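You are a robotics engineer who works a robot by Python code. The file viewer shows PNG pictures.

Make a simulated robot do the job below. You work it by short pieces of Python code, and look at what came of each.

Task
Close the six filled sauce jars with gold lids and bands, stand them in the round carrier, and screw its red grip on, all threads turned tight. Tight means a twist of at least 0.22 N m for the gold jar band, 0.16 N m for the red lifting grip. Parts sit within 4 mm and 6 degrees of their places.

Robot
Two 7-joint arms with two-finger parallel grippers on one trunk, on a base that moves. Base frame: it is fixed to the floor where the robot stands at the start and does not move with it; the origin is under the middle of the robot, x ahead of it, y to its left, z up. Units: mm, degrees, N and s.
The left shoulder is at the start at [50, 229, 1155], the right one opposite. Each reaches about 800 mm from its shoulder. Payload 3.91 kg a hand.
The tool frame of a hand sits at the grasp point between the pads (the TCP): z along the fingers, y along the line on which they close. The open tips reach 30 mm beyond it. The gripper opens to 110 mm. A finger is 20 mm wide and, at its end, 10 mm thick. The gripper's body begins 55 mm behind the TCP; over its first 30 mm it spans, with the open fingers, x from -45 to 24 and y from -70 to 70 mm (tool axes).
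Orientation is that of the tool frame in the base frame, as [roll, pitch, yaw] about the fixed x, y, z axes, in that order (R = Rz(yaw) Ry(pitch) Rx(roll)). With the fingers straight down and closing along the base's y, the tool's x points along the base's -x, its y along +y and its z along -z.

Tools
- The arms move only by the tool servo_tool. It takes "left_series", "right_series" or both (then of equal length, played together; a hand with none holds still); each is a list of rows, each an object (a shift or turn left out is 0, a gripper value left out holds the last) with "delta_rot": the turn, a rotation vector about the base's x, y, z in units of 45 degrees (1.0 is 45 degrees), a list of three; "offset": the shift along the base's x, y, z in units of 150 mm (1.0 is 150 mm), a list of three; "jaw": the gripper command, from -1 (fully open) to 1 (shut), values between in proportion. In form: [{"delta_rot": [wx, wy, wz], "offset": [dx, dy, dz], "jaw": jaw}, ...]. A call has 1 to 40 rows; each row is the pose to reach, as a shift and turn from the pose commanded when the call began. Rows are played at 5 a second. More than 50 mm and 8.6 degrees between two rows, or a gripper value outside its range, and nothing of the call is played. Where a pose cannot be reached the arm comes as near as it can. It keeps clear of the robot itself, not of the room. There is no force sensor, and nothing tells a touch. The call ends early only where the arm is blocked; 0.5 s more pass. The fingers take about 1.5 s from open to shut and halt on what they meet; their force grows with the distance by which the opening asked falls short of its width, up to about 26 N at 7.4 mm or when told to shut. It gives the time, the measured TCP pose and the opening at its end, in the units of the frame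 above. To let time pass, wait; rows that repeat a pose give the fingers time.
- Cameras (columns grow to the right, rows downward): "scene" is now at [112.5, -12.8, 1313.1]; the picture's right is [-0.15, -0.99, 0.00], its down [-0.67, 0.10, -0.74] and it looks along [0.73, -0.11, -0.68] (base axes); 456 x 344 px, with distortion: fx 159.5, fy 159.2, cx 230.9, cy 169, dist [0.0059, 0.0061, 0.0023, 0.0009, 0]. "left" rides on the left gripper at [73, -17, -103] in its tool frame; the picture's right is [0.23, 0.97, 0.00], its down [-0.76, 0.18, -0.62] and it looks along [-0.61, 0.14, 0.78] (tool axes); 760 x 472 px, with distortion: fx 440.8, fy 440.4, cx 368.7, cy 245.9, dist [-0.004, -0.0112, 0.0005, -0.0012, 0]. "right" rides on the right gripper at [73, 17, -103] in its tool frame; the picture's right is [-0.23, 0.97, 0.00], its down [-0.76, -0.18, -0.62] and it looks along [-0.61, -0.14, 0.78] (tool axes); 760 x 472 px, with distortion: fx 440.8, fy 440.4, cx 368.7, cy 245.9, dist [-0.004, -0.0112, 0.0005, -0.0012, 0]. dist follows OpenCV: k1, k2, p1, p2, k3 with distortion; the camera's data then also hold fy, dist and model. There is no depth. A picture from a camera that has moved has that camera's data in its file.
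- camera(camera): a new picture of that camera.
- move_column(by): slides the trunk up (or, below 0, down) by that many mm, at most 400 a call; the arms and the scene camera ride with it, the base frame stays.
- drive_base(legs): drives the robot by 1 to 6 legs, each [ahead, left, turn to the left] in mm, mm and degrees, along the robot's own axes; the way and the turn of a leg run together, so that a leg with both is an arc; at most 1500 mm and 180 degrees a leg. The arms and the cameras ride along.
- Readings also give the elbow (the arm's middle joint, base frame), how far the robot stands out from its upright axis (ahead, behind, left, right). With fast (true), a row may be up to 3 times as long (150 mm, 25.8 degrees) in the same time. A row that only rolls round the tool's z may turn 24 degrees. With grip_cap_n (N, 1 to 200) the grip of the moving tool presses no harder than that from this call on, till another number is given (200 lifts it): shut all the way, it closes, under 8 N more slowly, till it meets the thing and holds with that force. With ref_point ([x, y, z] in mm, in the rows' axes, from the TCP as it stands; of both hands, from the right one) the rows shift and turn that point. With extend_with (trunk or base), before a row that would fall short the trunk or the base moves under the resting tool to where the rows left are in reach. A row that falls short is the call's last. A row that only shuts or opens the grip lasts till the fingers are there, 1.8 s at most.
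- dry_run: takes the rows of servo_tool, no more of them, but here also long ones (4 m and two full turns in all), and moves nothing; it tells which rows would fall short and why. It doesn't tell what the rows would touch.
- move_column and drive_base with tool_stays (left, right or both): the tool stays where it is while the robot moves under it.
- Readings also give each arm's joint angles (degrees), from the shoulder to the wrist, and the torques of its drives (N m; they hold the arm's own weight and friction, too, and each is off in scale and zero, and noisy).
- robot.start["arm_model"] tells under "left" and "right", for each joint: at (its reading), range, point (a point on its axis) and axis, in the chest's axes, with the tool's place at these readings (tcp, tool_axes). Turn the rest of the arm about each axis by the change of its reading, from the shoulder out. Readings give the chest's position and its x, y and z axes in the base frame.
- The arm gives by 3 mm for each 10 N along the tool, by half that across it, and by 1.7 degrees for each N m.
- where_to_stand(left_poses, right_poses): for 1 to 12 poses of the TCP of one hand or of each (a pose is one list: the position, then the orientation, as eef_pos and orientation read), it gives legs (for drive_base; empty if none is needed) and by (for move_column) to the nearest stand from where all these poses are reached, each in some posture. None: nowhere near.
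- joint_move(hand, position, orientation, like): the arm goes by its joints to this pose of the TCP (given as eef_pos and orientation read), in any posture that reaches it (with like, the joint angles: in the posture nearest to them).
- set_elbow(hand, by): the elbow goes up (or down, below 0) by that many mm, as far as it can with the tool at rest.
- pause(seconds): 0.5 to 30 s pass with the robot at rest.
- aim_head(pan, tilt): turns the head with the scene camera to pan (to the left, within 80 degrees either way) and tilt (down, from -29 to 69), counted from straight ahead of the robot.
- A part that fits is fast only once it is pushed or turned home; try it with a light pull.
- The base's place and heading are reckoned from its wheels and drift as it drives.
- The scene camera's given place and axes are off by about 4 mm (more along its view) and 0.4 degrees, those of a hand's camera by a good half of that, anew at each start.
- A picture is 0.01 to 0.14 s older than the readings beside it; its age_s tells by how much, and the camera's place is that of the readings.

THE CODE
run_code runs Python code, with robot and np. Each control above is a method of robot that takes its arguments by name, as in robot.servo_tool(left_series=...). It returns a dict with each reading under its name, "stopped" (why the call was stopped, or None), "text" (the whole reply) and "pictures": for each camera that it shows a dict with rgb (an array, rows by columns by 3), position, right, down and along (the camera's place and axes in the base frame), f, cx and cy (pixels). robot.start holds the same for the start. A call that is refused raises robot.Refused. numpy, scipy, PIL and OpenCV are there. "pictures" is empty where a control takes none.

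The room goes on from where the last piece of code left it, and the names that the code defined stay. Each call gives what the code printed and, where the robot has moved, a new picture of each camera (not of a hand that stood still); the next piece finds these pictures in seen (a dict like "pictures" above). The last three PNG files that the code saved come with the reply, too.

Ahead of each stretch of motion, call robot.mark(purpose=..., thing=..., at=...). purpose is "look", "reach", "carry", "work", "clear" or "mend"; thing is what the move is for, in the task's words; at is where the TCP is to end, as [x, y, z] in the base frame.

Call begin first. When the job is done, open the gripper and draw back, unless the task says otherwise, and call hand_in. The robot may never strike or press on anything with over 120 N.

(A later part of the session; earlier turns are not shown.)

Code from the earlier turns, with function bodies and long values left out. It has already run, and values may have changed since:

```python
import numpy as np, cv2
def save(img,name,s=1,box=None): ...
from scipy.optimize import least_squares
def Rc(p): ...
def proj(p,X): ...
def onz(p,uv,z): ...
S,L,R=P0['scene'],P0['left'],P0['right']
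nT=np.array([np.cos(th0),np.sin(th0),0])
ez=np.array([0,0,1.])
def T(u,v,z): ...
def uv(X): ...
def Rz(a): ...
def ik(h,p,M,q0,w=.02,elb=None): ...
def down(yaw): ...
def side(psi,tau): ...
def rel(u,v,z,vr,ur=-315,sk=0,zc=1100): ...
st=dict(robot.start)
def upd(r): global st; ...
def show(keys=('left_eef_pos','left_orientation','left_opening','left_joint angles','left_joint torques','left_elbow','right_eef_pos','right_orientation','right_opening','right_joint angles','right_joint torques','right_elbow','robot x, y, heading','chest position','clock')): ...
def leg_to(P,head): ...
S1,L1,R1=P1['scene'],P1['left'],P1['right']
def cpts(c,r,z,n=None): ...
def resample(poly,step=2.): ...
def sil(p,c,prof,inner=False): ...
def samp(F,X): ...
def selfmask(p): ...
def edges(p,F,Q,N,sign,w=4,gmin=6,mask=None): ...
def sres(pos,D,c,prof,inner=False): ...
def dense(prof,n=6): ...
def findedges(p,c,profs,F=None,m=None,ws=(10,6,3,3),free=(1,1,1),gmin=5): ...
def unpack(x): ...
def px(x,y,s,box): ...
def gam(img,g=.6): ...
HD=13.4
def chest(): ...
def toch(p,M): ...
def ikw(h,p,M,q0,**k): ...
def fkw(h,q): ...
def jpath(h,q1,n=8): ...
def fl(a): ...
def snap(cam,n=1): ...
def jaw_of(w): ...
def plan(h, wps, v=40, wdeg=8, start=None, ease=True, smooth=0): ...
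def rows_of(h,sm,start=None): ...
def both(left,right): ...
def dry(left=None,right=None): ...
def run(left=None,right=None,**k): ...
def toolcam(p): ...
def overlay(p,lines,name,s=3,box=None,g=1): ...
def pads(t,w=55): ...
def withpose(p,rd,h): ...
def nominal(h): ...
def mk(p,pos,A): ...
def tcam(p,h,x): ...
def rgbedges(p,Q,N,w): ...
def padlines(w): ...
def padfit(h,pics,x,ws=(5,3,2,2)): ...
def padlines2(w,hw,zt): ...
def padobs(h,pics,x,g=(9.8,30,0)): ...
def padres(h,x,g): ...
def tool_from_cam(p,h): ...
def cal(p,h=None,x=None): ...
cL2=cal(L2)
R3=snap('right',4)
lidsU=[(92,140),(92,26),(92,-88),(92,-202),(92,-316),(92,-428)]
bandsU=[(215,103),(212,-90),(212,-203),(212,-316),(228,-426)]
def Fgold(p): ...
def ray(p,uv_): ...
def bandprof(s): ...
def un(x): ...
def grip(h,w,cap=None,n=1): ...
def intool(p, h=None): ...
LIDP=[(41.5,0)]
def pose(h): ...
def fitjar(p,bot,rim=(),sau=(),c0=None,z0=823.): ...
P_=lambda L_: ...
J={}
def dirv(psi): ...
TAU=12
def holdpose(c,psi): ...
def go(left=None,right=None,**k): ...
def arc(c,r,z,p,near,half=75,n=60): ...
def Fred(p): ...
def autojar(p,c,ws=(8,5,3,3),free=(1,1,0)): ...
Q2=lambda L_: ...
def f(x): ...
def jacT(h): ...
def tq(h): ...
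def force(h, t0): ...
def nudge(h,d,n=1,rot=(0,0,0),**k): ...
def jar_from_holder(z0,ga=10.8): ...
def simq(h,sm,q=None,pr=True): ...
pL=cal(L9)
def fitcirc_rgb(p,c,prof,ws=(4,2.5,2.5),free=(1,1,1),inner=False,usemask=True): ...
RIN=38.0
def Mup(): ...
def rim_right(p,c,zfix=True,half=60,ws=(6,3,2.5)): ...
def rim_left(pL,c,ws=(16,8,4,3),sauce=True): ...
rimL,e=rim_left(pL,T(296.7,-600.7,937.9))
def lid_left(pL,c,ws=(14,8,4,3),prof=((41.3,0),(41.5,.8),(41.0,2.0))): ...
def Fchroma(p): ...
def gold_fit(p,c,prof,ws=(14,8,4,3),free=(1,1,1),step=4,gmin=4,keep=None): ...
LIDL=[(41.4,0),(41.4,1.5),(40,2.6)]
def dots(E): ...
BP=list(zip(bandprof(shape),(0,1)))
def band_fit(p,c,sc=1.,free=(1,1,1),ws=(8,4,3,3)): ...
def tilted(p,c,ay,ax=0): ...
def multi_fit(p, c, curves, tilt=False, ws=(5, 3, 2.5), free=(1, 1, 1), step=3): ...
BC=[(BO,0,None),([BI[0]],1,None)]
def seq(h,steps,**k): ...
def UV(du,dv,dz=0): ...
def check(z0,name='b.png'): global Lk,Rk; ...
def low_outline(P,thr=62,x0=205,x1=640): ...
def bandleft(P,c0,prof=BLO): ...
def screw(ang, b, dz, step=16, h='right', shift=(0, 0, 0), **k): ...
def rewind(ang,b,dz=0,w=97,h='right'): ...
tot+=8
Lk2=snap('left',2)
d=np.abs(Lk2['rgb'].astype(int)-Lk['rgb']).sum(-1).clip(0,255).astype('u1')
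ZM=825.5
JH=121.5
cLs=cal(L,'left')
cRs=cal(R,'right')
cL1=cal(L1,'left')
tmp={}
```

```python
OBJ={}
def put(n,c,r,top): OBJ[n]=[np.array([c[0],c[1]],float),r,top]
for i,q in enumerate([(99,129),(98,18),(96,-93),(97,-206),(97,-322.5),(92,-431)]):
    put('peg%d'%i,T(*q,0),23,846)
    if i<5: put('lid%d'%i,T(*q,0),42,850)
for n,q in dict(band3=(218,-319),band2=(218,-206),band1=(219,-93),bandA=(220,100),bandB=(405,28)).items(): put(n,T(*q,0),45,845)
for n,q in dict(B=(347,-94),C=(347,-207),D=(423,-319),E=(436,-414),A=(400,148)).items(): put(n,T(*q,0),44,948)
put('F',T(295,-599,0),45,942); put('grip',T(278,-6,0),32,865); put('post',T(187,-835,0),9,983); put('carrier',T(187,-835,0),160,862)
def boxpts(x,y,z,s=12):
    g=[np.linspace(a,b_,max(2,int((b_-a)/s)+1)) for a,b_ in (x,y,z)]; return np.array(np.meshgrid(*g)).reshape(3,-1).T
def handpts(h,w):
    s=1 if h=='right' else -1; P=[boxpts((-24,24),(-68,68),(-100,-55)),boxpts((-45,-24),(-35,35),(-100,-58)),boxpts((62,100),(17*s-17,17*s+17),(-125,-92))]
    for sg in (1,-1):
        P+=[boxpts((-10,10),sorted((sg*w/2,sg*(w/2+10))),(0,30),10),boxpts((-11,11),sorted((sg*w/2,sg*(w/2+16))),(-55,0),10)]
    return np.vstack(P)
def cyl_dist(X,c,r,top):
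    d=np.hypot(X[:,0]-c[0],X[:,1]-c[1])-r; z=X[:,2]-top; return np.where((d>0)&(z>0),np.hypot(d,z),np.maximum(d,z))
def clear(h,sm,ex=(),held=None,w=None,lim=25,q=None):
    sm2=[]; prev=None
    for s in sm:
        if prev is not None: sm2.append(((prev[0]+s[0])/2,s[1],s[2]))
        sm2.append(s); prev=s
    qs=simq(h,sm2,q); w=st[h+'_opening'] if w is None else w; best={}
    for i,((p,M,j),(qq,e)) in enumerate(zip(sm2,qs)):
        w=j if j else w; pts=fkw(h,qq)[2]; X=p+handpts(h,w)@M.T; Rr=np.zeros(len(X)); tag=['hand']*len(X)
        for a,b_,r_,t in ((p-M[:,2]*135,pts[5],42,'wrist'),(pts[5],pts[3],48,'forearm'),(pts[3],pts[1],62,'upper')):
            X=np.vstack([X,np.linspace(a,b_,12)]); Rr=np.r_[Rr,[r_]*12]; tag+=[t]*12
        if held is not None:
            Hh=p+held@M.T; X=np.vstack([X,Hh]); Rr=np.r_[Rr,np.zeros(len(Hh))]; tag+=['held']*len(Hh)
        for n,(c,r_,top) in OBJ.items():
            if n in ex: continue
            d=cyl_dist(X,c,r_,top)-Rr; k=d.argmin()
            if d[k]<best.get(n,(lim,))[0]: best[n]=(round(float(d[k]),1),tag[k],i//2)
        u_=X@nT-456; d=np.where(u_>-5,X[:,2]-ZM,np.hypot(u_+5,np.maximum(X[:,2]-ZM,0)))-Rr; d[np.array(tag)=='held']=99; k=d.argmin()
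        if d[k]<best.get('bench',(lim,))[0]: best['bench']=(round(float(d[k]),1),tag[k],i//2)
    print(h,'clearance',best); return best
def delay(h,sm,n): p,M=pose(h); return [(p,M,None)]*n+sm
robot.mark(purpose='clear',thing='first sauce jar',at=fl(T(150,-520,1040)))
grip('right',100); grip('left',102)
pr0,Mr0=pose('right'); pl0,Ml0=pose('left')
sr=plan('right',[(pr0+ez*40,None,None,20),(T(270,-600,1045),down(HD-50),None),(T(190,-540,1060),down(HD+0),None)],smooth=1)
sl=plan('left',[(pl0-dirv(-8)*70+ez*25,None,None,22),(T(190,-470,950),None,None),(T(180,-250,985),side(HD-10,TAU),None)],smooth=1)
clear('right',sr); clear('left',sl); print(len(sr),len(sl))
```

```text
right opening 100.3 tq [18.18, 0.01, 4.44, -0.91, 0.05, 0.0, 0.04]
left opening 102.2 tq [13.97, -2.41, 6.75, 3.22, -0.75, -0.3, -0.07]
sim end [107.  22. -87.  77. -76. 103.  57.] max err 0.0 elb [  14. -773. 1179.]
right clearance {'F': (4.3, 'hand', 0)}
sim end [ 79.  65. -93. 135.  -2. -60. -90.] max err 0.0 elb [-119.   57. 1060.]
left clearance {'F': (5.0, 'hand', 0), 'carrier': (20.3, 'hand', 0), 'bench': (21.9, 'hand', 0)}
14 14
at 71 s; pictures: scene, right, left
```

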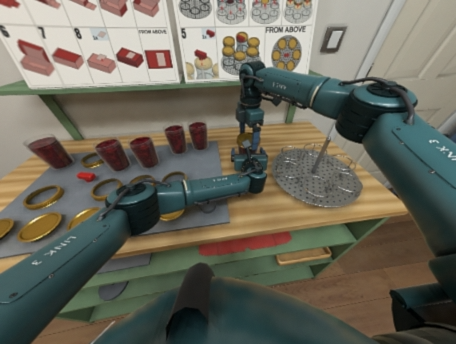

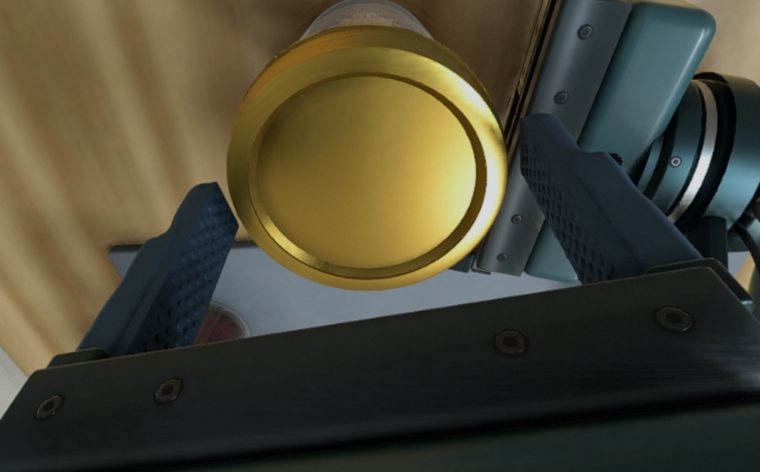

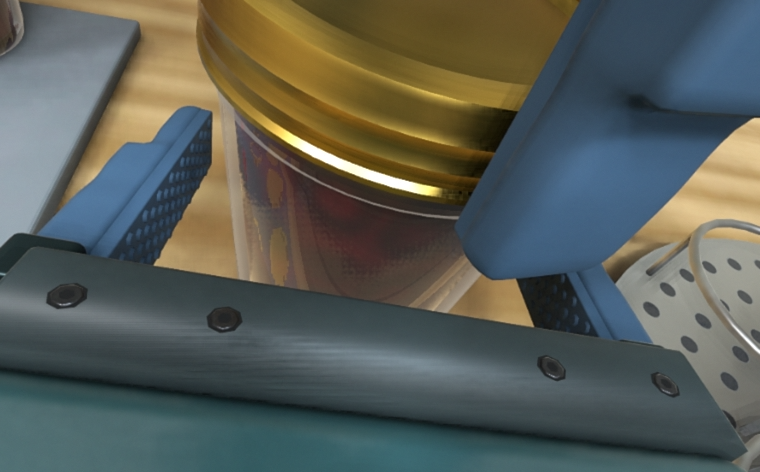

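```python
go(sl,sr)
def drive_v(v,u=-316,head=13.3):
    r=upd(robot.drive_base(legs=[leg_to(T(u,v,0),head)])); x,y,h=st['robot x, y, heading']; print('base',uv([x,y,0])[:2].round(1),h,'chest',st['chest position'])
def OP(n,z): return np.r_[OBJ[n][0],z]
robot.mark(purpose='reach',thing='second gold lid',at=fl(OP('lid4',874)))
drive_v(-305)
Mk=down(HD+55); ld=OP('lid4',848.4)
sm=plan('right',[(ld+UV(10,-20,130),Mk,102),(ld+ez*70,Mk,102,25)],smooth=1); clear('right',sm); go(right=sm)
Rk=snap('right',3); c,Ds,res=findedges(cal(Rk),ld,[(LIDP,0)]); print(uv(c),uv(c)-uv(ld),np.median(np.abs(res)))
```

```text
left at [ 178.9 -251.5  984.1] err [-0.7 -1.7 -0.9] [0.1 0.  0.4] open 102.2 q [77.9, 64.1, -92.7, 134.7, -2.9, -61.2, -89.9] tq [7.9, 1.93, 7.03, 3.02, -0.84, -0.16, -0.05] elb [-116.   57. 1060.]
right at [ 189.2 -539.6 1059. ] err [-0.9  0.2 -1. ] [-0.2  0.1 -0.1] open 100.3 q [106.6, 22.4, -86.5, 77.3, -77.1, 103.0, 56.9] tq [15.88, 0.94, 5.33, -1.12, -0.02, 0.0, -0.01] elb [  14. -772. 1178.]
base [-318.8 -310.1] 13.4 chest [205.3, -265.7, 1093.3]
sim end [ 93.  19. -90. 100. -87.  90.  26.] max err 0.0 elb [  32. -616. 1107.]
right clearance {}
right at [  96.2 -321.8  917. ] err [-0.9  0.5 -1.4] [ 0.  -0.2 -0.1] open 102.3 q [92.2, 18.8, -89.9, 100.5, -88.0, 90.4, 26.9] tq [13.76, 0.05, 5.6, -0.57, -0.09, -0.08, 0.0] elb [  33. -615. 1104.]
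[  96.37 -322.95  848.69] [-0.63 -0.45  0.29] 0.06797063366867917
at 79 s; pictures: scene, right, left
```

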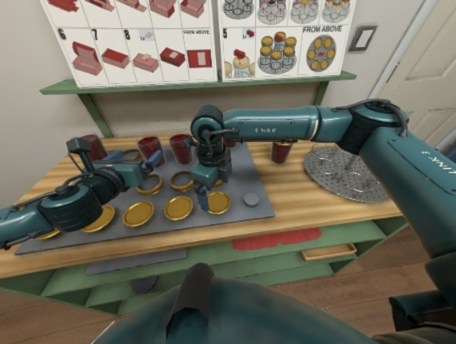

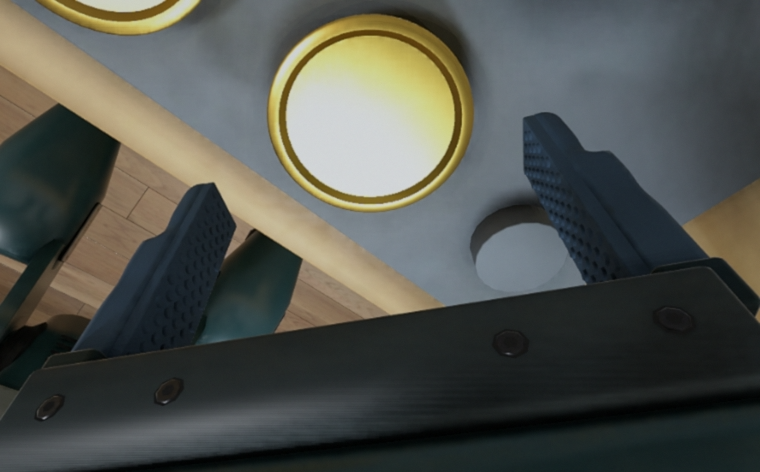

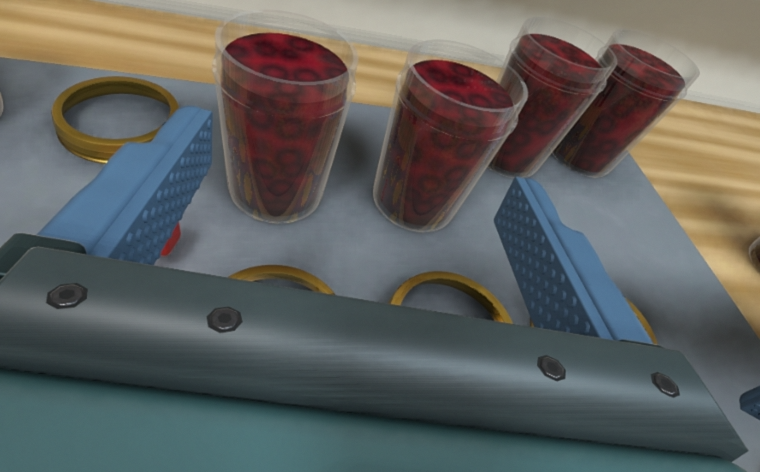

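```python
def tool_move(h,d,M,step=14,w=None):
    # shift by d (tool-up axes) from the present pose, ending in orientation M
    p0,M0=pose(h); return plan(h,[(p0+M0@(np.array(d)*[1,-1,-1]),M,w,step)],start=(p0,M0))
def pick_lid(P,M):
    c=findedges(intool(P),[0,0,-69],[(LIDP,0)])[0]; print('lid in tool',c)
    go(right=tool_move('right',c-[0,0,-25.6],M))
    c=fitcirc_rgb(intool(snap('right',2)),[0,0,-25.6],LIDP,ws=(10,6,3,2.5))[0]; print('at grip height',c)
    if c[2]<-27.3 or c[2]>-23.5 or abs(c[0])>3.5: nudge('right',Mup()@(c-[0,0,-25.6]))
    grip('right',0,8)
    c,e=fitcirc_rgb(intool(snap('right',2)),[c[0],0,-25.6],LIDP,ws=(10,6,3,2.5)); print('held',c,e); return c
JP=dense([(35,1.5),(36.8,5),(42.3,98)],6)
def autojar(p,c,ws=(8,5,3,3),free=(1,1,0)):
    c=np.array(c,float); m=selfmask(p); G=Fred(p); fr=np.array(free,bool)
    for w in ws:
        Es=[(edges(p,G,*arc(c,37.5,JH-13.6,p,False,70),1,w,5,m),[(37.5,JH-13.6)]),(edges(p,G,*arc(c,RIN,JH,p,True,70),1,w,4,m),[(RIN,JH)])]
        Q,N=resample(sil(p,c,JP),3); top=proj(p,c+ez*85); ax=proj(p,c)-top; k=((Q-top)@ax)>0
        Es.append((edges(p,G,Q[k],N[k],-1,w,3,m),JP))
        Ds=[(ray(p,E),pr_) for E,pr_ in Es]
        def f(x): cc=c.copy(); cc[fr]=x; return np.concatenate([sres(p['position'],D,cc,pr_) for D,pr_ in Ds])
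        r=least_squares(f,c[fr],loss='cauchy',f_scale=.15*w); c[fr]=r.x
    return c,[(len(D),round(float(np.median(sres(p['position'],D,c,pr_))),2) if len(D) else None) for D,pr_ in Ds]
def jarlines(p,c): return [(sil(p,c,pr_),(0,255,0)) for pr_ in (JP,[(40.5,JH)],[(37.5,JH-13.6)])]
inh=pick_lid(Rk,Mk); OBJ.pop('lid4')
p=cal(snap('left',3)); ln=[]
for k in 'BCDE':
    c,e=autojar(p,OP(k,ZM)); print(k,uv(c),e,uv(autojar(p,c,free=(1,1,1))[0])); ln+=jarlines(p,c); J[k]=c
c=findedges(p,OP('bandB',ZM),BP,ws=(14,8,4,3),free=(1,1,0))[0]; print('bandB',uv(c)); ln+=[(sil(p,c,pr_,i),(255,0,0)) for pr_,i in BP]; put('bandB',c,45,845)
overlay(p,ln,'a.png',2);
```

```text
lid in tool [ -0.01  -1.11 -69.29]
right at [  98.9 -321.8  874.3] err [1.4 1.1 1.1] [ 0.  -0.1 -0. ] open 102.3 q [88.1, 18.6, -93.0, 99.7, -92.5, 86.7, 26.4] tq [14.58, 0.69, 5.79, 0.37, 0.0, 0.02, 0.02] elb [  32. -615. 1082.]
at grip height [ -2.98   1.6  -32.61]
right at [  95.2 -322.9  869. ] eul [179.8  -0.1  68.3] open 102.3 q7 27.0 tq [14.52, 0.47, 5.73, 0.17, -0.02, 0.01, -0.04]
right opening 82.3 tq [14.42, 0.38, 5.61, 0.39, 0.0, -0.01, -0.01]
held [ -7.24   2.33 -34.33] (349, 0.01)
B [345.96 -95.57 825.5 ] [(60, -0.08), (57, 0.01), (101, -0.85)] [349.51 -95.64 823.65]
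C [ 344.82 -207.95  825.5 ] [(57, -0.2), (57, -0.12), (93, -0.99)] [ 348.73 -209.74  823.4 ]
D [ 419.36 -318.25  825.5 ] [(58, -0.27), (51, -0.33), (34, -0.35)] [ 423.76 -321.54  823.63]
E [ 432.01 -412.33  825.5 ] [(60, -0.18), (37, -0.51), (33, -0.21)] [ 437.67 -418.    823.23]
bandB [407.53  26.2  825.5 ]
at 83 s; pictures: scene, right, a.png
```

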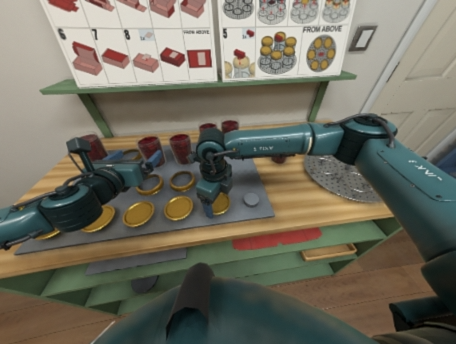

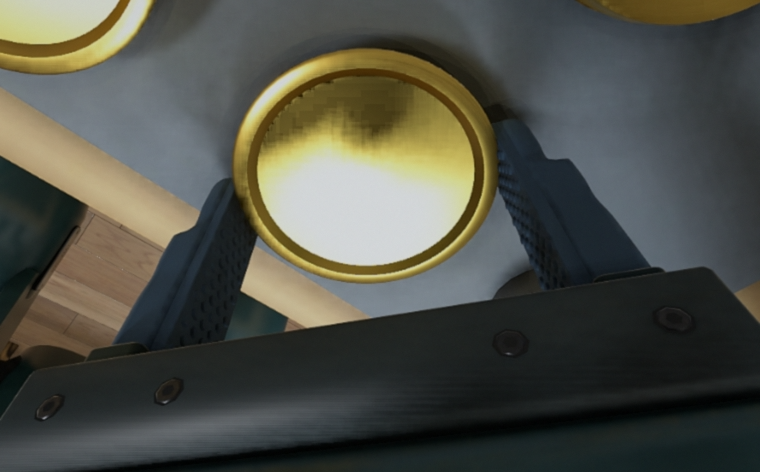

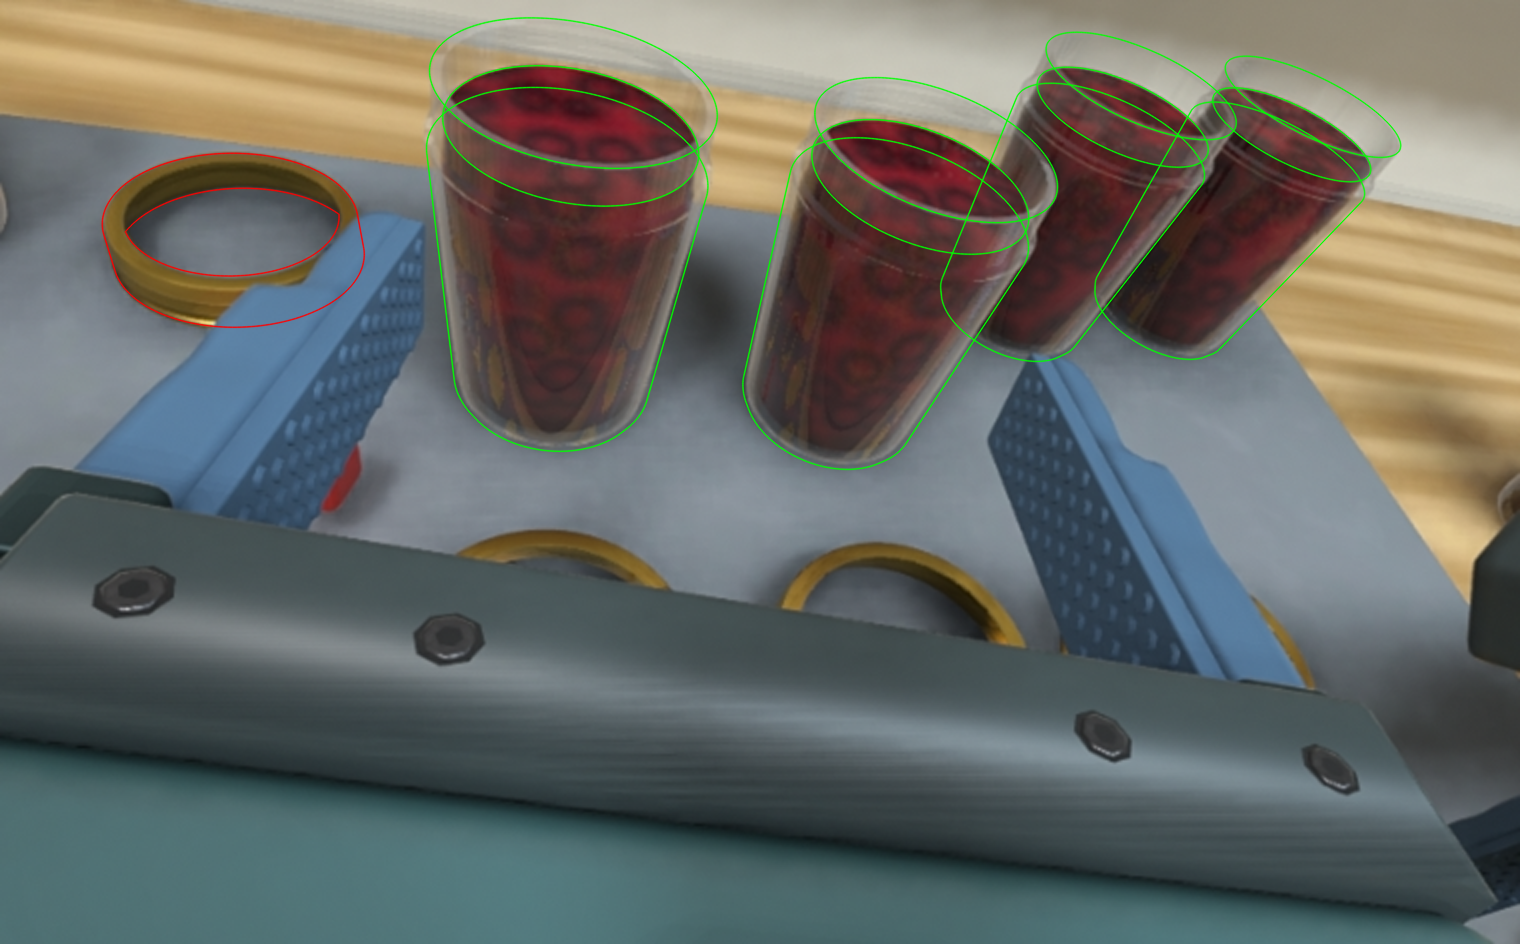

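```python
def lid_mat(z=-25.6): 
    c,Ds,res=findedges(intool(snap('right',2)),[0,0,z],[(LIDP,0)],ws=(10,6,3,3)); print('lid in tool',c,len(res),round(float(np.median(np.abs(res))),2)); return c
c=lid_mat(-19)
robot.mark(purpose='mend',thing='second gold lid',at=fl(OP('peg4',874)))
grip('right',92); nudge('right',Mup()@(c-[0,0,-25.6])); grip('right',0,8); inh=lid_mat()
def pick_lid(P,M):
    c=findedges(intool(P),[0,0,-69],[(LIDP,0)])[0]; print('lid in tool',c)
    go(right=tool_move('right',c-[0,0,-25.4],M)); c=lid_mat()
    if c[2]<-27.2 or c[2]>-23 or abs(c[0])>4: raise RuntimeError('check grip height')
    grip('right',0,8); return lid_mat()
```

```text
lid in tool [  1.78   0.04 -19.78] 378 0.05
right opening 92.1 tq [14.22, 0.41, 5.83, 0.28, -0.01, 0.02, -0.01]
right at [  95.5 -321.9  874.4] eul [179.9  -0.1  68.3] open 92.1 q7 26.8 tq [14.63, 0.01, 6.02, -0.23, 0.03, 0.09, 0.0]
right opening 82.3 tq [14.29, 0.33, 5.75, 0.09, -0.01, 0.01, -0.01]
lid in tool [  0.21   0.01 -26.62] 365 0.04
at 86 s; pictures: scene, right
```

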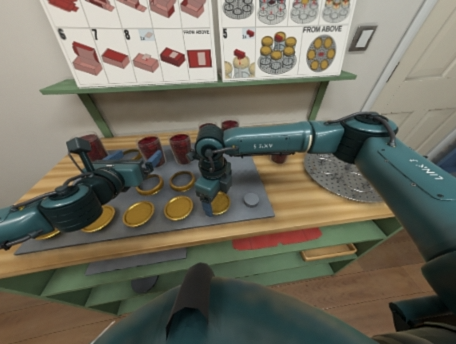

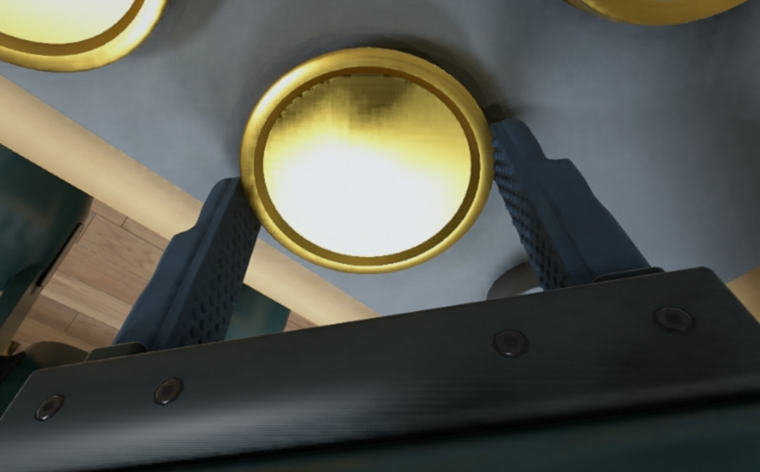

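```python
put('C',T(346.5,-208.5,0),44,948); put('B',T(347.5,-95.5,0),44,948); put('D',T(421.5,-320,0),44,948); put('E',T(435,-415,0),44,948)
def lidpts(c): return np.vstack([cpts([c[0],-c[1]],r_,-c[2]+2,24) for r_ in (42,25)])
psi=15; pG,MG=holdpose(OP('C',ZM-1.5),psi)
pr0,_=pose('right')
sr=plan('right',[(pr0+ez*35,None,None,12),(T(110,-420,1000),down(HD+85),None),(T(190,-660,1045),down(HD+140),None)],smooth=1)
sl=delay('left',plan('left',[(pG-85*dirv(psi)+ez*45,MG,98,30)]),8)
clear('right',sr,ex=('peg4',),held=lidpts(inh)); clear('left',sl); print(len(sr),len(sl))
robot.mark(purpose='reach',thing='second sauce jar',at=fl(pG))
go(sl,sr)
p=cal(snap('left',3)); c,e=autojar(p,OP('C',ZM-1.5)); print(uv(c),e,uv(autojar(p,c,free=(1,1,1))[0])); overlay(p,jarlines(p,c),'a.png',2);
```

```text
sim end [ 101.   53.  -80.   79.  -87.  110. -113.] max err 0.0 elb [ -70. -772. 1133.]
right clearance {'bench': (24.0, 'hand', 0)}
sim end [ 72.  20. -92. 102.  -5. -96. -84.] max err 0.0 elb [  16.   12. 1001.]
left clearance {}
16 15
left at [ 255.  -232.2  936.3] err [0.  0.9 2.3] [ 0.1 -0.  -0.1] open 98.3 q [71.8, 20.6, -90.8, 102.0, -5.8, -96.0, -85.3] tq [13.02, 1.26, 7.34, 3.7, -0.87, -0.17, -0.06] elb [ 13.  15. 998.]
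right at [ 190.3 -659.7 1048. ] err [0.2 0.4 3. ] [-0.2  0.2  0.3] open 82.3 q [103.9, 53.2, -84.1, 78.9, -84.8, 108.5, -113.3] tq [13.2, -1.08, 5.46, -0.42, 0.08, 0.09, -0.05] elb [ -73. -772. 1142.]
[ 349.47 -205.6   824.  ] [(60, 1.92), (54, -0.14), (135, 0.51)] [ 347.16 -206.01  825.94]
at 89 s; pictures: scene, right, left, a.png
```

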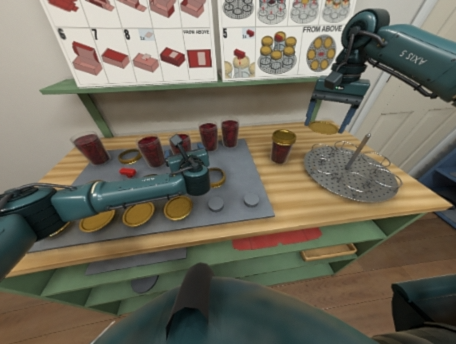

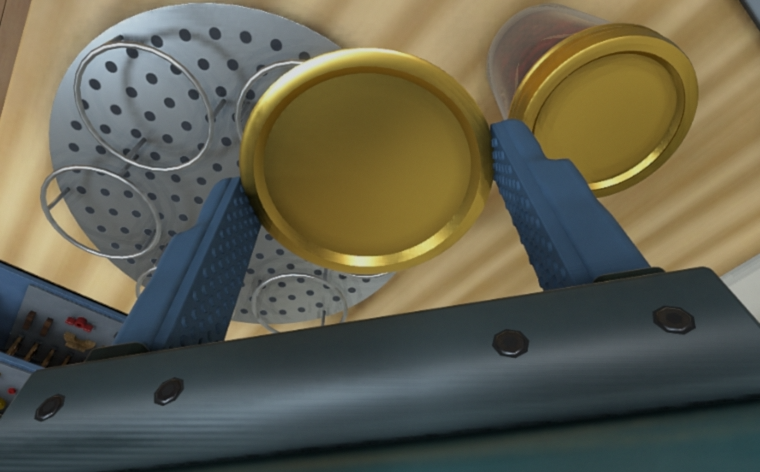

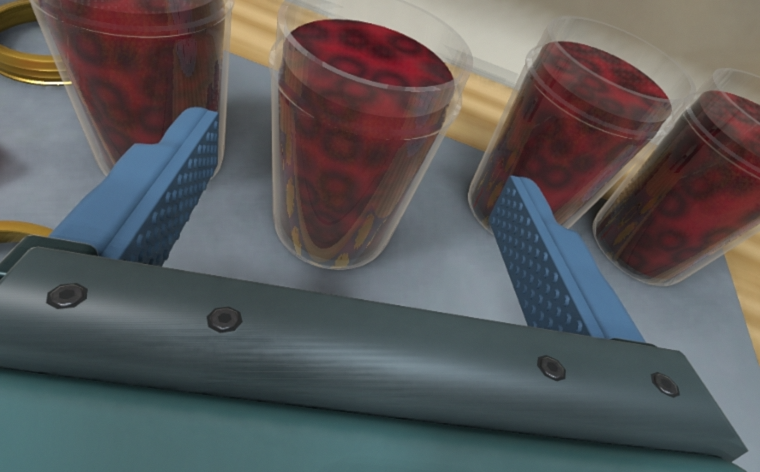

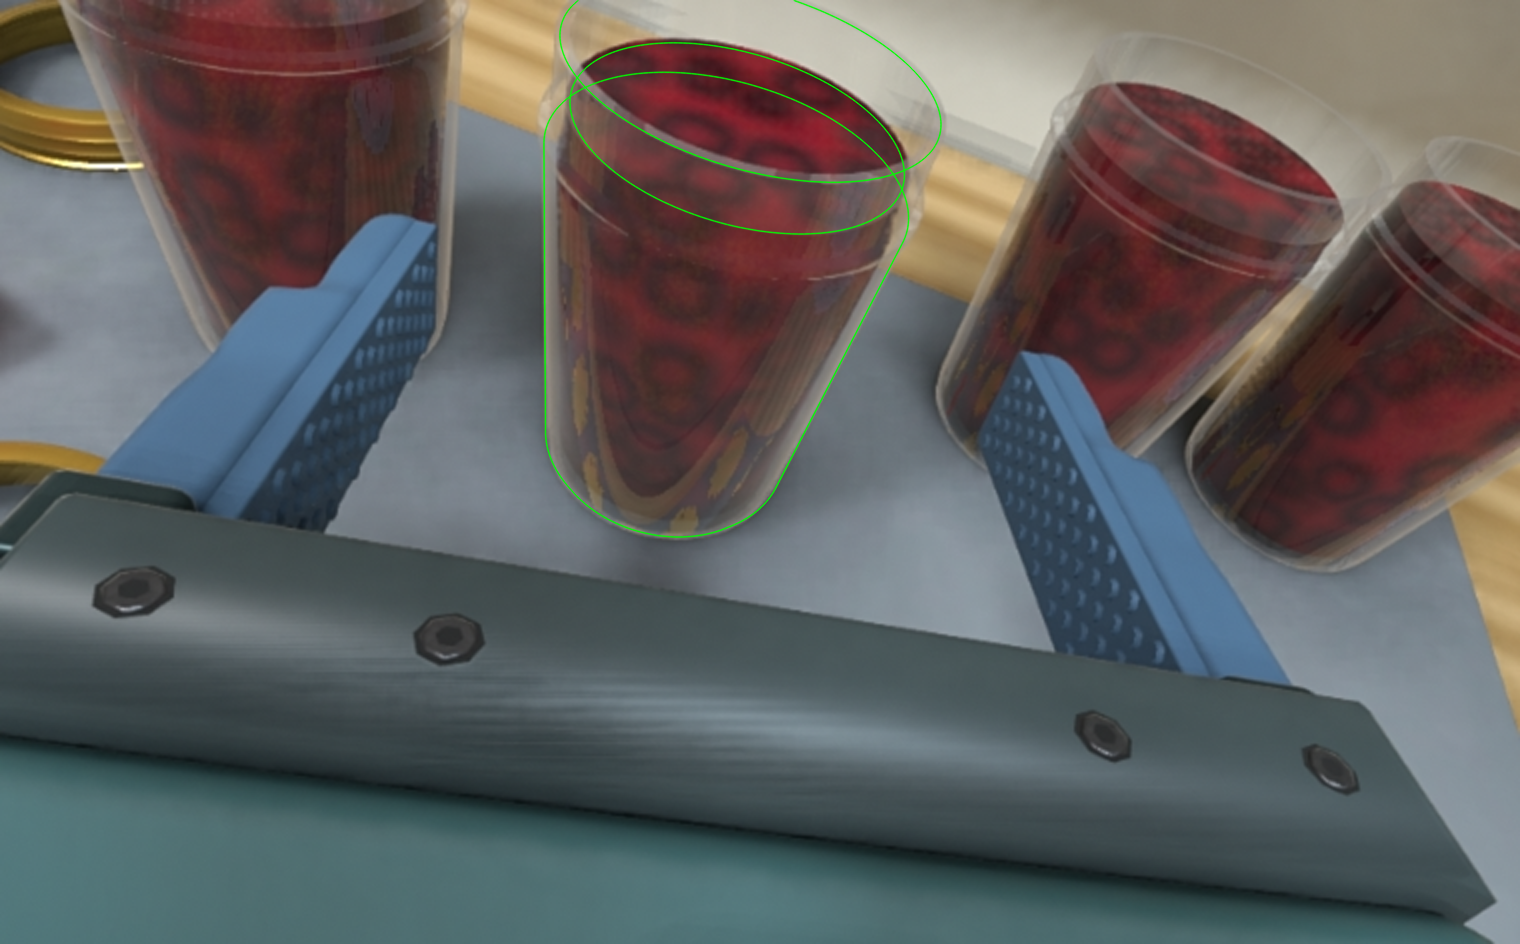

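```python
def jar_rel(p):
    # rim centre relative to the left TCP: along, left, up
    d=p['M_c'][:,2]*[1,1,0]; d/=np.linalg.norm(d); best=None
    for a in (5,10,15):
        for l in (-3,0,3):
            try: c,e=rim_left(p,p['tcp_c']+a*d+l*np.cross(ez,d)+ez*57.5)
            except Exception: continue
            if e[0]>30 and e[1]>15 and (best is None or e[2]-.002*(e[0]+e[1])<best[0]): best=(e[2]-.002*(e[0]+e[1]),c,e)
    _,c,e=best; r=c-p['tcp_c']; return c,np.array([r@d,r@np.cross(ez,d),r[2]]),e
def enter_jar(p,c,psi,name,w=96):
    pG,MG=holdpose(c-ez*1,psi); s=(p['tcp_c'],pose('left')[1])
    sm=plan('left',[(pG-42*dirv(psi)+ez*6,MG,w,22),(pG,MG,w,15)],smooth=1,start=s); clear('left',sm,ex=(name,))
    off=pose('left')[0]-s[0]; sm=[(a+off,b_,j) for a,b_,j in sm]; go(left=sm)
    q=cal(snap('left',2)); c,rl,e=jar_rel(q); print('rim rel. TCP (along, left, up)',rl,e); return rl
c=autojar(p,c,free=(1,1,1))[0]
rl=enter_jar(p,c,psi,'C')
if abs(rl[1])<2.5 and 4<rl[0]<15: grip('left',0,200)
```

```text
sim end [ 70.  18. -92.  81.  -7. -78. -82.] max err 0.0 elb [ 16.   1. 990.]
left clearance {'band3': (22.1, 'hand', 4), 'band2': (13.4, 'hand', 6), 'B': (5.2, 'hand', 7)}
left at [ 337.9 -210.   887.3] err [ 0.4 -0.9 -2.4] [ 0.1  0.  -0.1] open 95.8 q [70.4, 17.7, -92.5, 80.4, -7.3, -77.7, -81.0] tq [14.4, 0.99, 6.96, 2.8, -0.86, -0.26, -0.02] elb [ 18.  -1. 990.]
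rim rel. TCP (along, left, up) [ 6.48  1.28 60.78] (43, 30, 0.08)
left opening 77.9 tq [14.24, -1.45, 7.56, 3.95, -0.92, 0.12, 0.05]
at 92 s; pictures: scene, left
```

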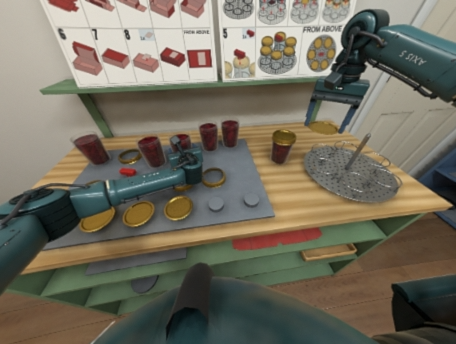

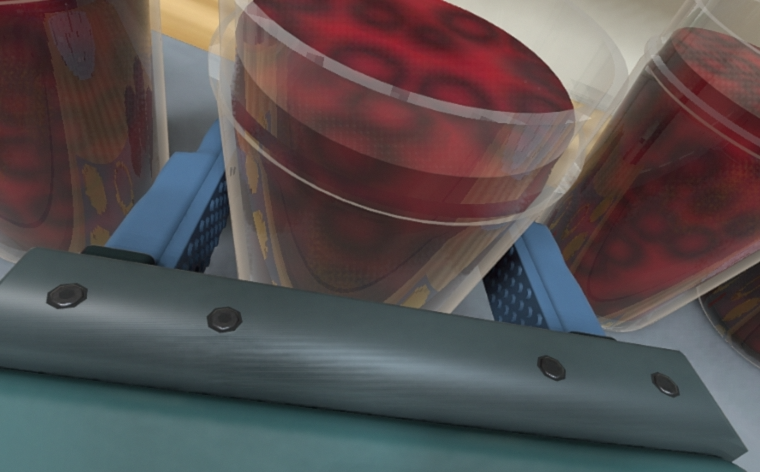

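```python
def carry_jar(name,spot,psi,via,dz,lift=36,dorun=True,v=30):
    q=cal(snap('left',2)); rc,rl,e=jar_rel(q); print('held rim',rl,e)
    p0,M0=pose('left'); base=rc-q['tcp_c']-ez*JH
    held=np.vstack([cpts(base,r_,base[2]+z,20) for r_,z in ((37,0),(40,50),(44,100),(41,JH))])@M0
    pe=np.r_[spot[:2],p0[2]+dz]-rl[0]*dirv(psi); Me=side(HD+psi,TAU)
    wps=[(p0+ez*lift*.8,None,None,14)]+[(np.r_[T(u_,v_,0)[:2],p0[2]+lift],side(HD+ps,TAU),None,v) for u_,v_,ps in via]+[(np.r_[pe[:2],p0[2]+lift],Me,None,v),(pe+ez*8,Me,None,14),(pe+ez*1.5,Me,None,5)]
    sm=plan('left',wps,smooth=1,wdeg=7); clear('left',sm,ex=(name,),held=held); print(len(sm))
    return sm,pe,Me,rl
sm,pe,Me,rl=carry_jar('C',T(140,-575,0),-40,[(270,-260,5),(175,-470,-25)],-9.7); dry(left=sm)
```

```text
held rim [ 6.   -0.49 60.87] (43, 32, 0.07)
sim end [  68.  -11. -102.   81.  -13.  -56.  -87.] max err 0.0 elb [   9. -157.  975.]
left clearance {'band2': (16.0, 'held', 4), 'B': (14.6, 'hand', 0), 'band3': (16.8, 'held', 5), 'bench': (21.2, 'hand', 21)}
22
every row is in reach
at 92 s; pictures: scene
```

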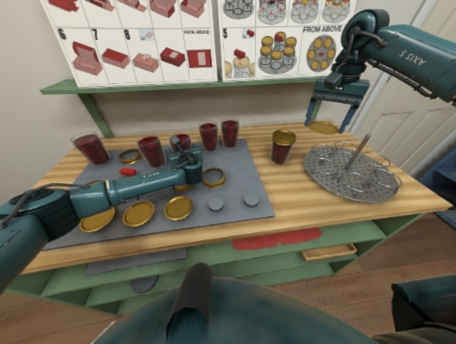

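```python
def set_down(sm,name,thing,top):
    global pL,rimL
    robot.mark(purpose='carry',thing=thing,at=fl(sm[-1][0]))
    go(left=sm); t0=tq('left'); z0=pose('left')[0][2]
    for i in range(4):
        nudge('left',[0,0,-2.5 if i==0 else -1.5]); F=force('left',t0); print('F',F)
        if F[2]>3.5: break
    P=snap('left',3); pL=cal(P); rimL,rl,e=jar_rel(pL); print('rim',uv(rimL),rl,e); put(name,rimL,45,rimL[2]+4)
    return P
Lk=set_down(sm,'C','second sauce jar',0)
```

```text
left at [ 132.5 -573.6  878.3] err [-2.3 -3.1 -0.3] [0.1 0.5 0.2] open 77.9 q [67.3, -11.8, -101.2, 81.2, -12.4, -55.9, -87.1] tq [13.26, -3.95, 10.16, 4.37, -1.67, -0.34, -0.07] elb [   5. -160.  972.]
left at [ 134.5 -573.   877. ] eul [179.3 -77.6 -25.7] open 77.9 q7 -87.0 tq [13.52, -3.03, 10.11, 4.6, -1.82, -0.29, -0.01]
F [ 0.3  -0.53 -0.58]
left at [ 134.  -573.3  877.2] eul [-179.9  -77.7  -26.6] open 77.9 q7 -87.0 tq [11.79, -4.02, 7.82, 4.56, -1.02, -0.04, 0.02]
F [1.79 0.2  4.37]
rim [ 138.27 -577.95  938.37] [ 6.36 -0.55 60.75] (50, 25, 0.09)
at 99 s; pictures: scene, left
```

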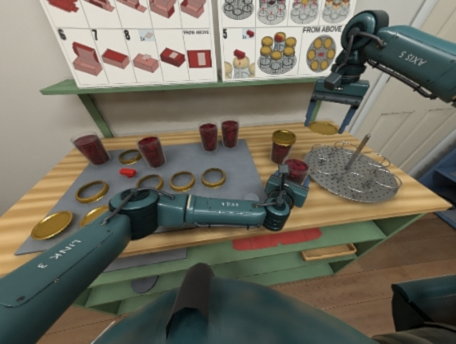

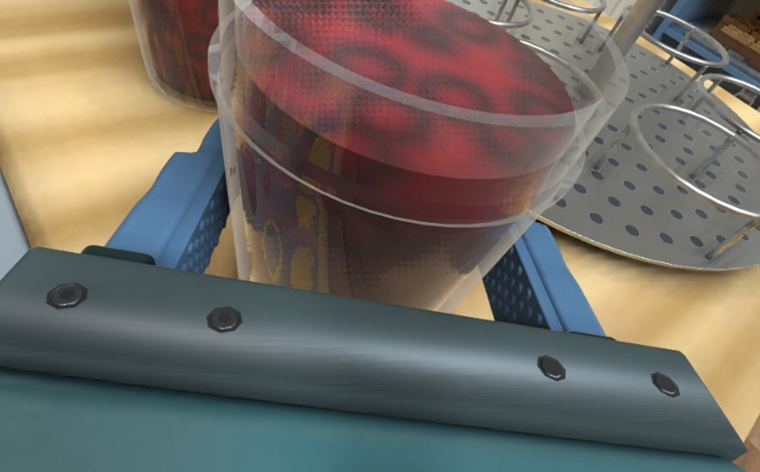

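```python
def lid_hover(M,thing,via=(),gap=14):
    global Rk,Lk,inh
    inh,e=fitcirc_rgb(intool(snap('right',2)),inh,LIDP,ws=(3,2.5)); print('lid in hand',inh,e)
    tg=rimL+UV(-.3,.8,-.8)+ez*(1.5+gap)-M@(inh*[1,-1,-1])
    robot.mark(purpose='carry',thing=thing,at=fl(tg-ez*gap))
    sm=plan('right',list(via)+[(tg+ez*28,M,None,30),(tg,M,None,11)],smooth=1); clear('right',sm,held=lidpts(inh)); go(right=sm)
    Rk=snap('right',3); pR=intool(Rk); inh,e=fitcirc_rgb(pR,inh,LIDP,ws=(3,2.5))
    zr=rimL[2]-.8-pose('right')[0][2]; c,e2=rim_right(pR,[inh[0],inh[1],zr],ws=(10,6,3,2.5))
    p0,M0=pose('right'); kin=(M0.T@(rimL+UV(-.3,.8,-.8)-p0))*[1,-1,-1]
    print('lid',inh,e,'rim',c,e2,'kin',kin)
    overlay(pR,[(sil(pR,inh,LIDP),(255,0,0)),(sil(pR,c,[(RIN,0)]),(0,255,0))],'a.png',3,(190,0,560,300),.8)
    return c-inh
dl=lid_hover(down(HD+140),'second gold lid')
```

```text
lid in hand [  0.22   0.07 -26.33] (317, 0.08)
sim end [ 97.  56. -86. 103. -84.  99. -93.] max err 0.0 elb [ -77. -781. 1119.]
right clearance {'C': (7.0, 'hand', 7)}
right at [ 136.2 -577.8  975.1] err [-1.8 -1.  -4.3] [ 0.1  0.  -0.2] open 82.3 q [97.2, 56.3, -86.4, 103.0, -83.8, 98.3, -92.5] tq [11.94, -0.12, 5.7, -0.94, -0.04, -0.02, -0.06] elb [ -79. -783. 1119.]
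lid [  0.25   0.06 -26.27] (306, 0.07) rim [ -2.45  -3.87 -37.5 ] (31, 0.2) kin [ -1.    -1.58 -37.5 ]
at 101 s; pictures: scene, right, a.png
```

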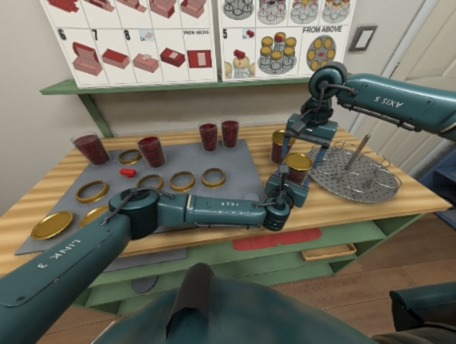

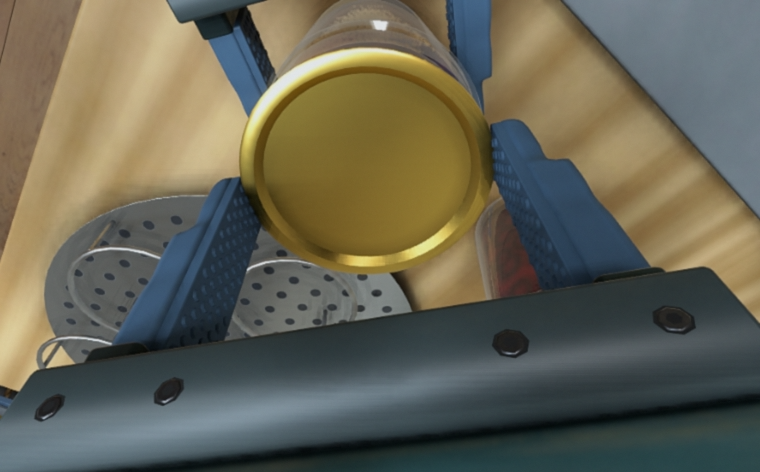

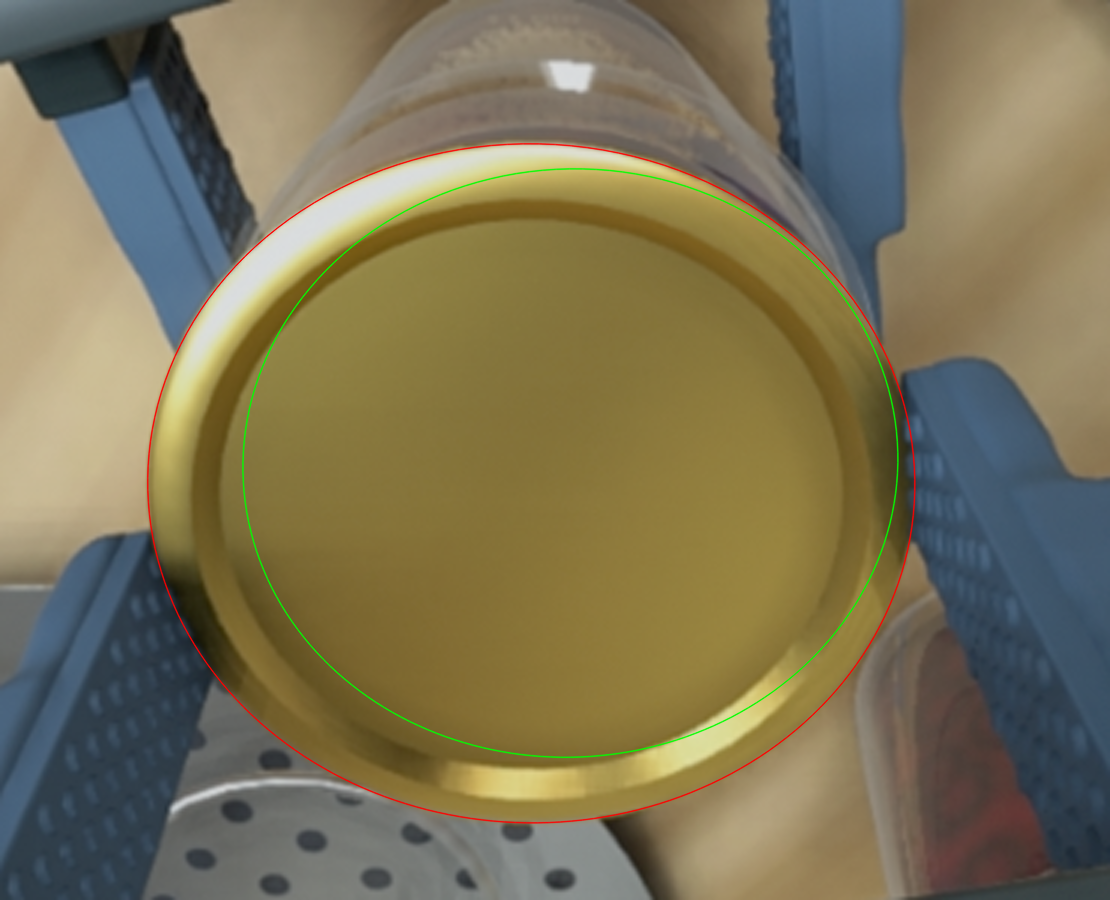

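```python
def lidleft(z0,prof=LIDL,name='b.png'):
    global Lk
    Lk=snap('left',3); q=mk(Lk,pL['position'],Rc(pL)); E=low_outline(Lk,x1=680); D=ray(q,E); pf=dense(prof,2)
    r=least_squares(lambda x:sres(q['position'],D,x,pf),rimL+ez*z0,loss='cauchy',f_scale=.5); r=least_squares(lambda x:sres(q['position'],D,x,pf),r.x,loss='cauchy',f_scale=.15)
    overlay(q,dots(E)+[(sil(q,r.x,pf),(255,0,0)),(sil(q,rimL,[(RIN,0)]),(0,255,0))],name,3,(170,0,690,240),.8)
    print('lid - rim (uv)',uv(r.x)-uv(rimL),len(E),np.median(np.abs(r.fun)).round(2)); return r.x-rimL
d=lidleft(10); print('by kinematics',uv(-Mup()@(np.array([-1,-1.58,-37.5])-inh))-uv(np.zeros(3)))
```

```text
lid - rim (uv) [-0.8  -1.72  8.7 ] 81 0.03
by kinematics [-2.01 -0.47 11.23]
at 101 s; pictures: b.png
```

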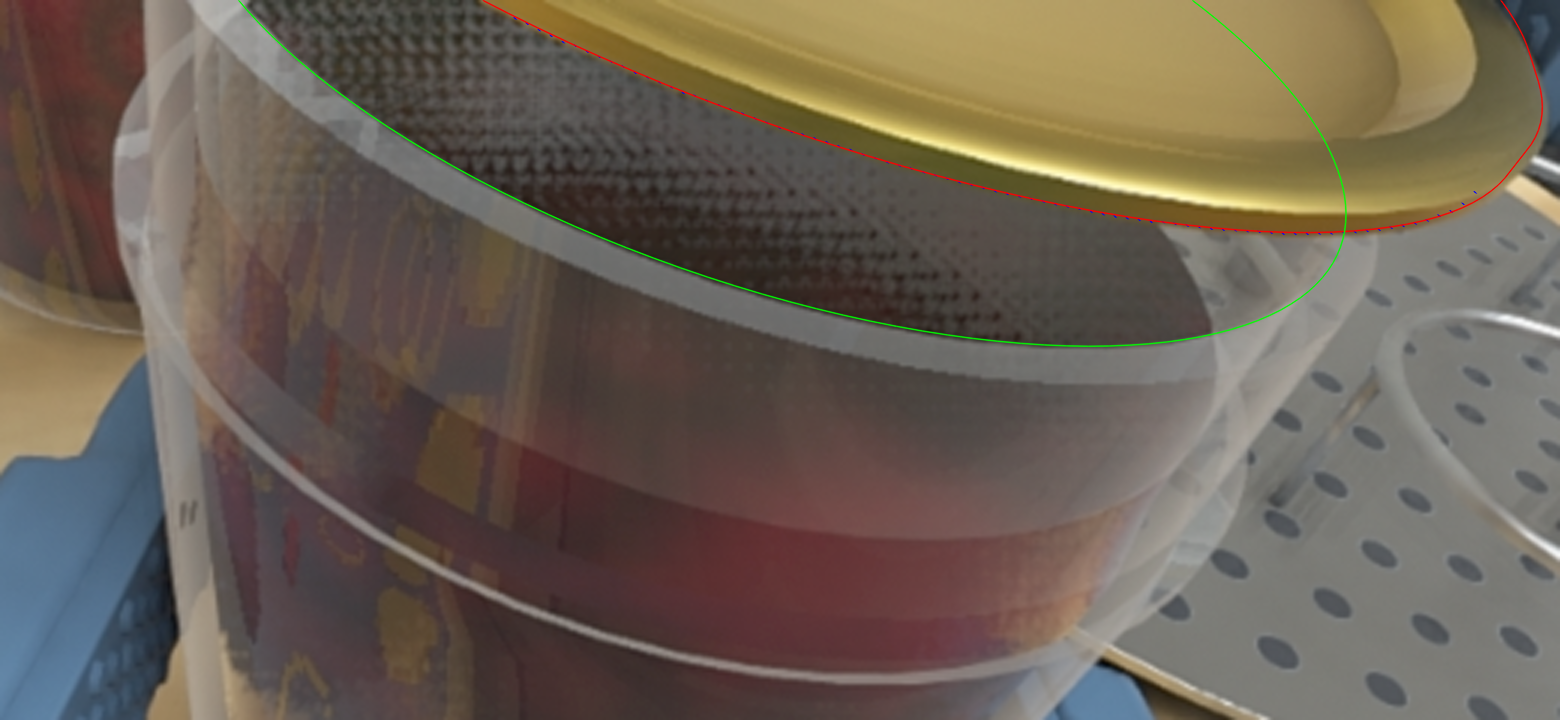

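```python
d=UV(1.5,1.1); seq('right',[d*.7-ez*2,d-ez*5,d-ez*6.5]); tr0=tq('right'); d=lidleft(3)
```

```text
right at [ 137.5 -575.9  969.1] eul [179.9  -0.1 153.2] open 82.3 tq [12.03, -0.69, 5.49, -0.62, -0.04, -0.06, 0.03]
lid - rim (uv) [ 1.67 -0.99  2.52] 94 0.05
at 102 s; pictures: scene, right, b.png
```

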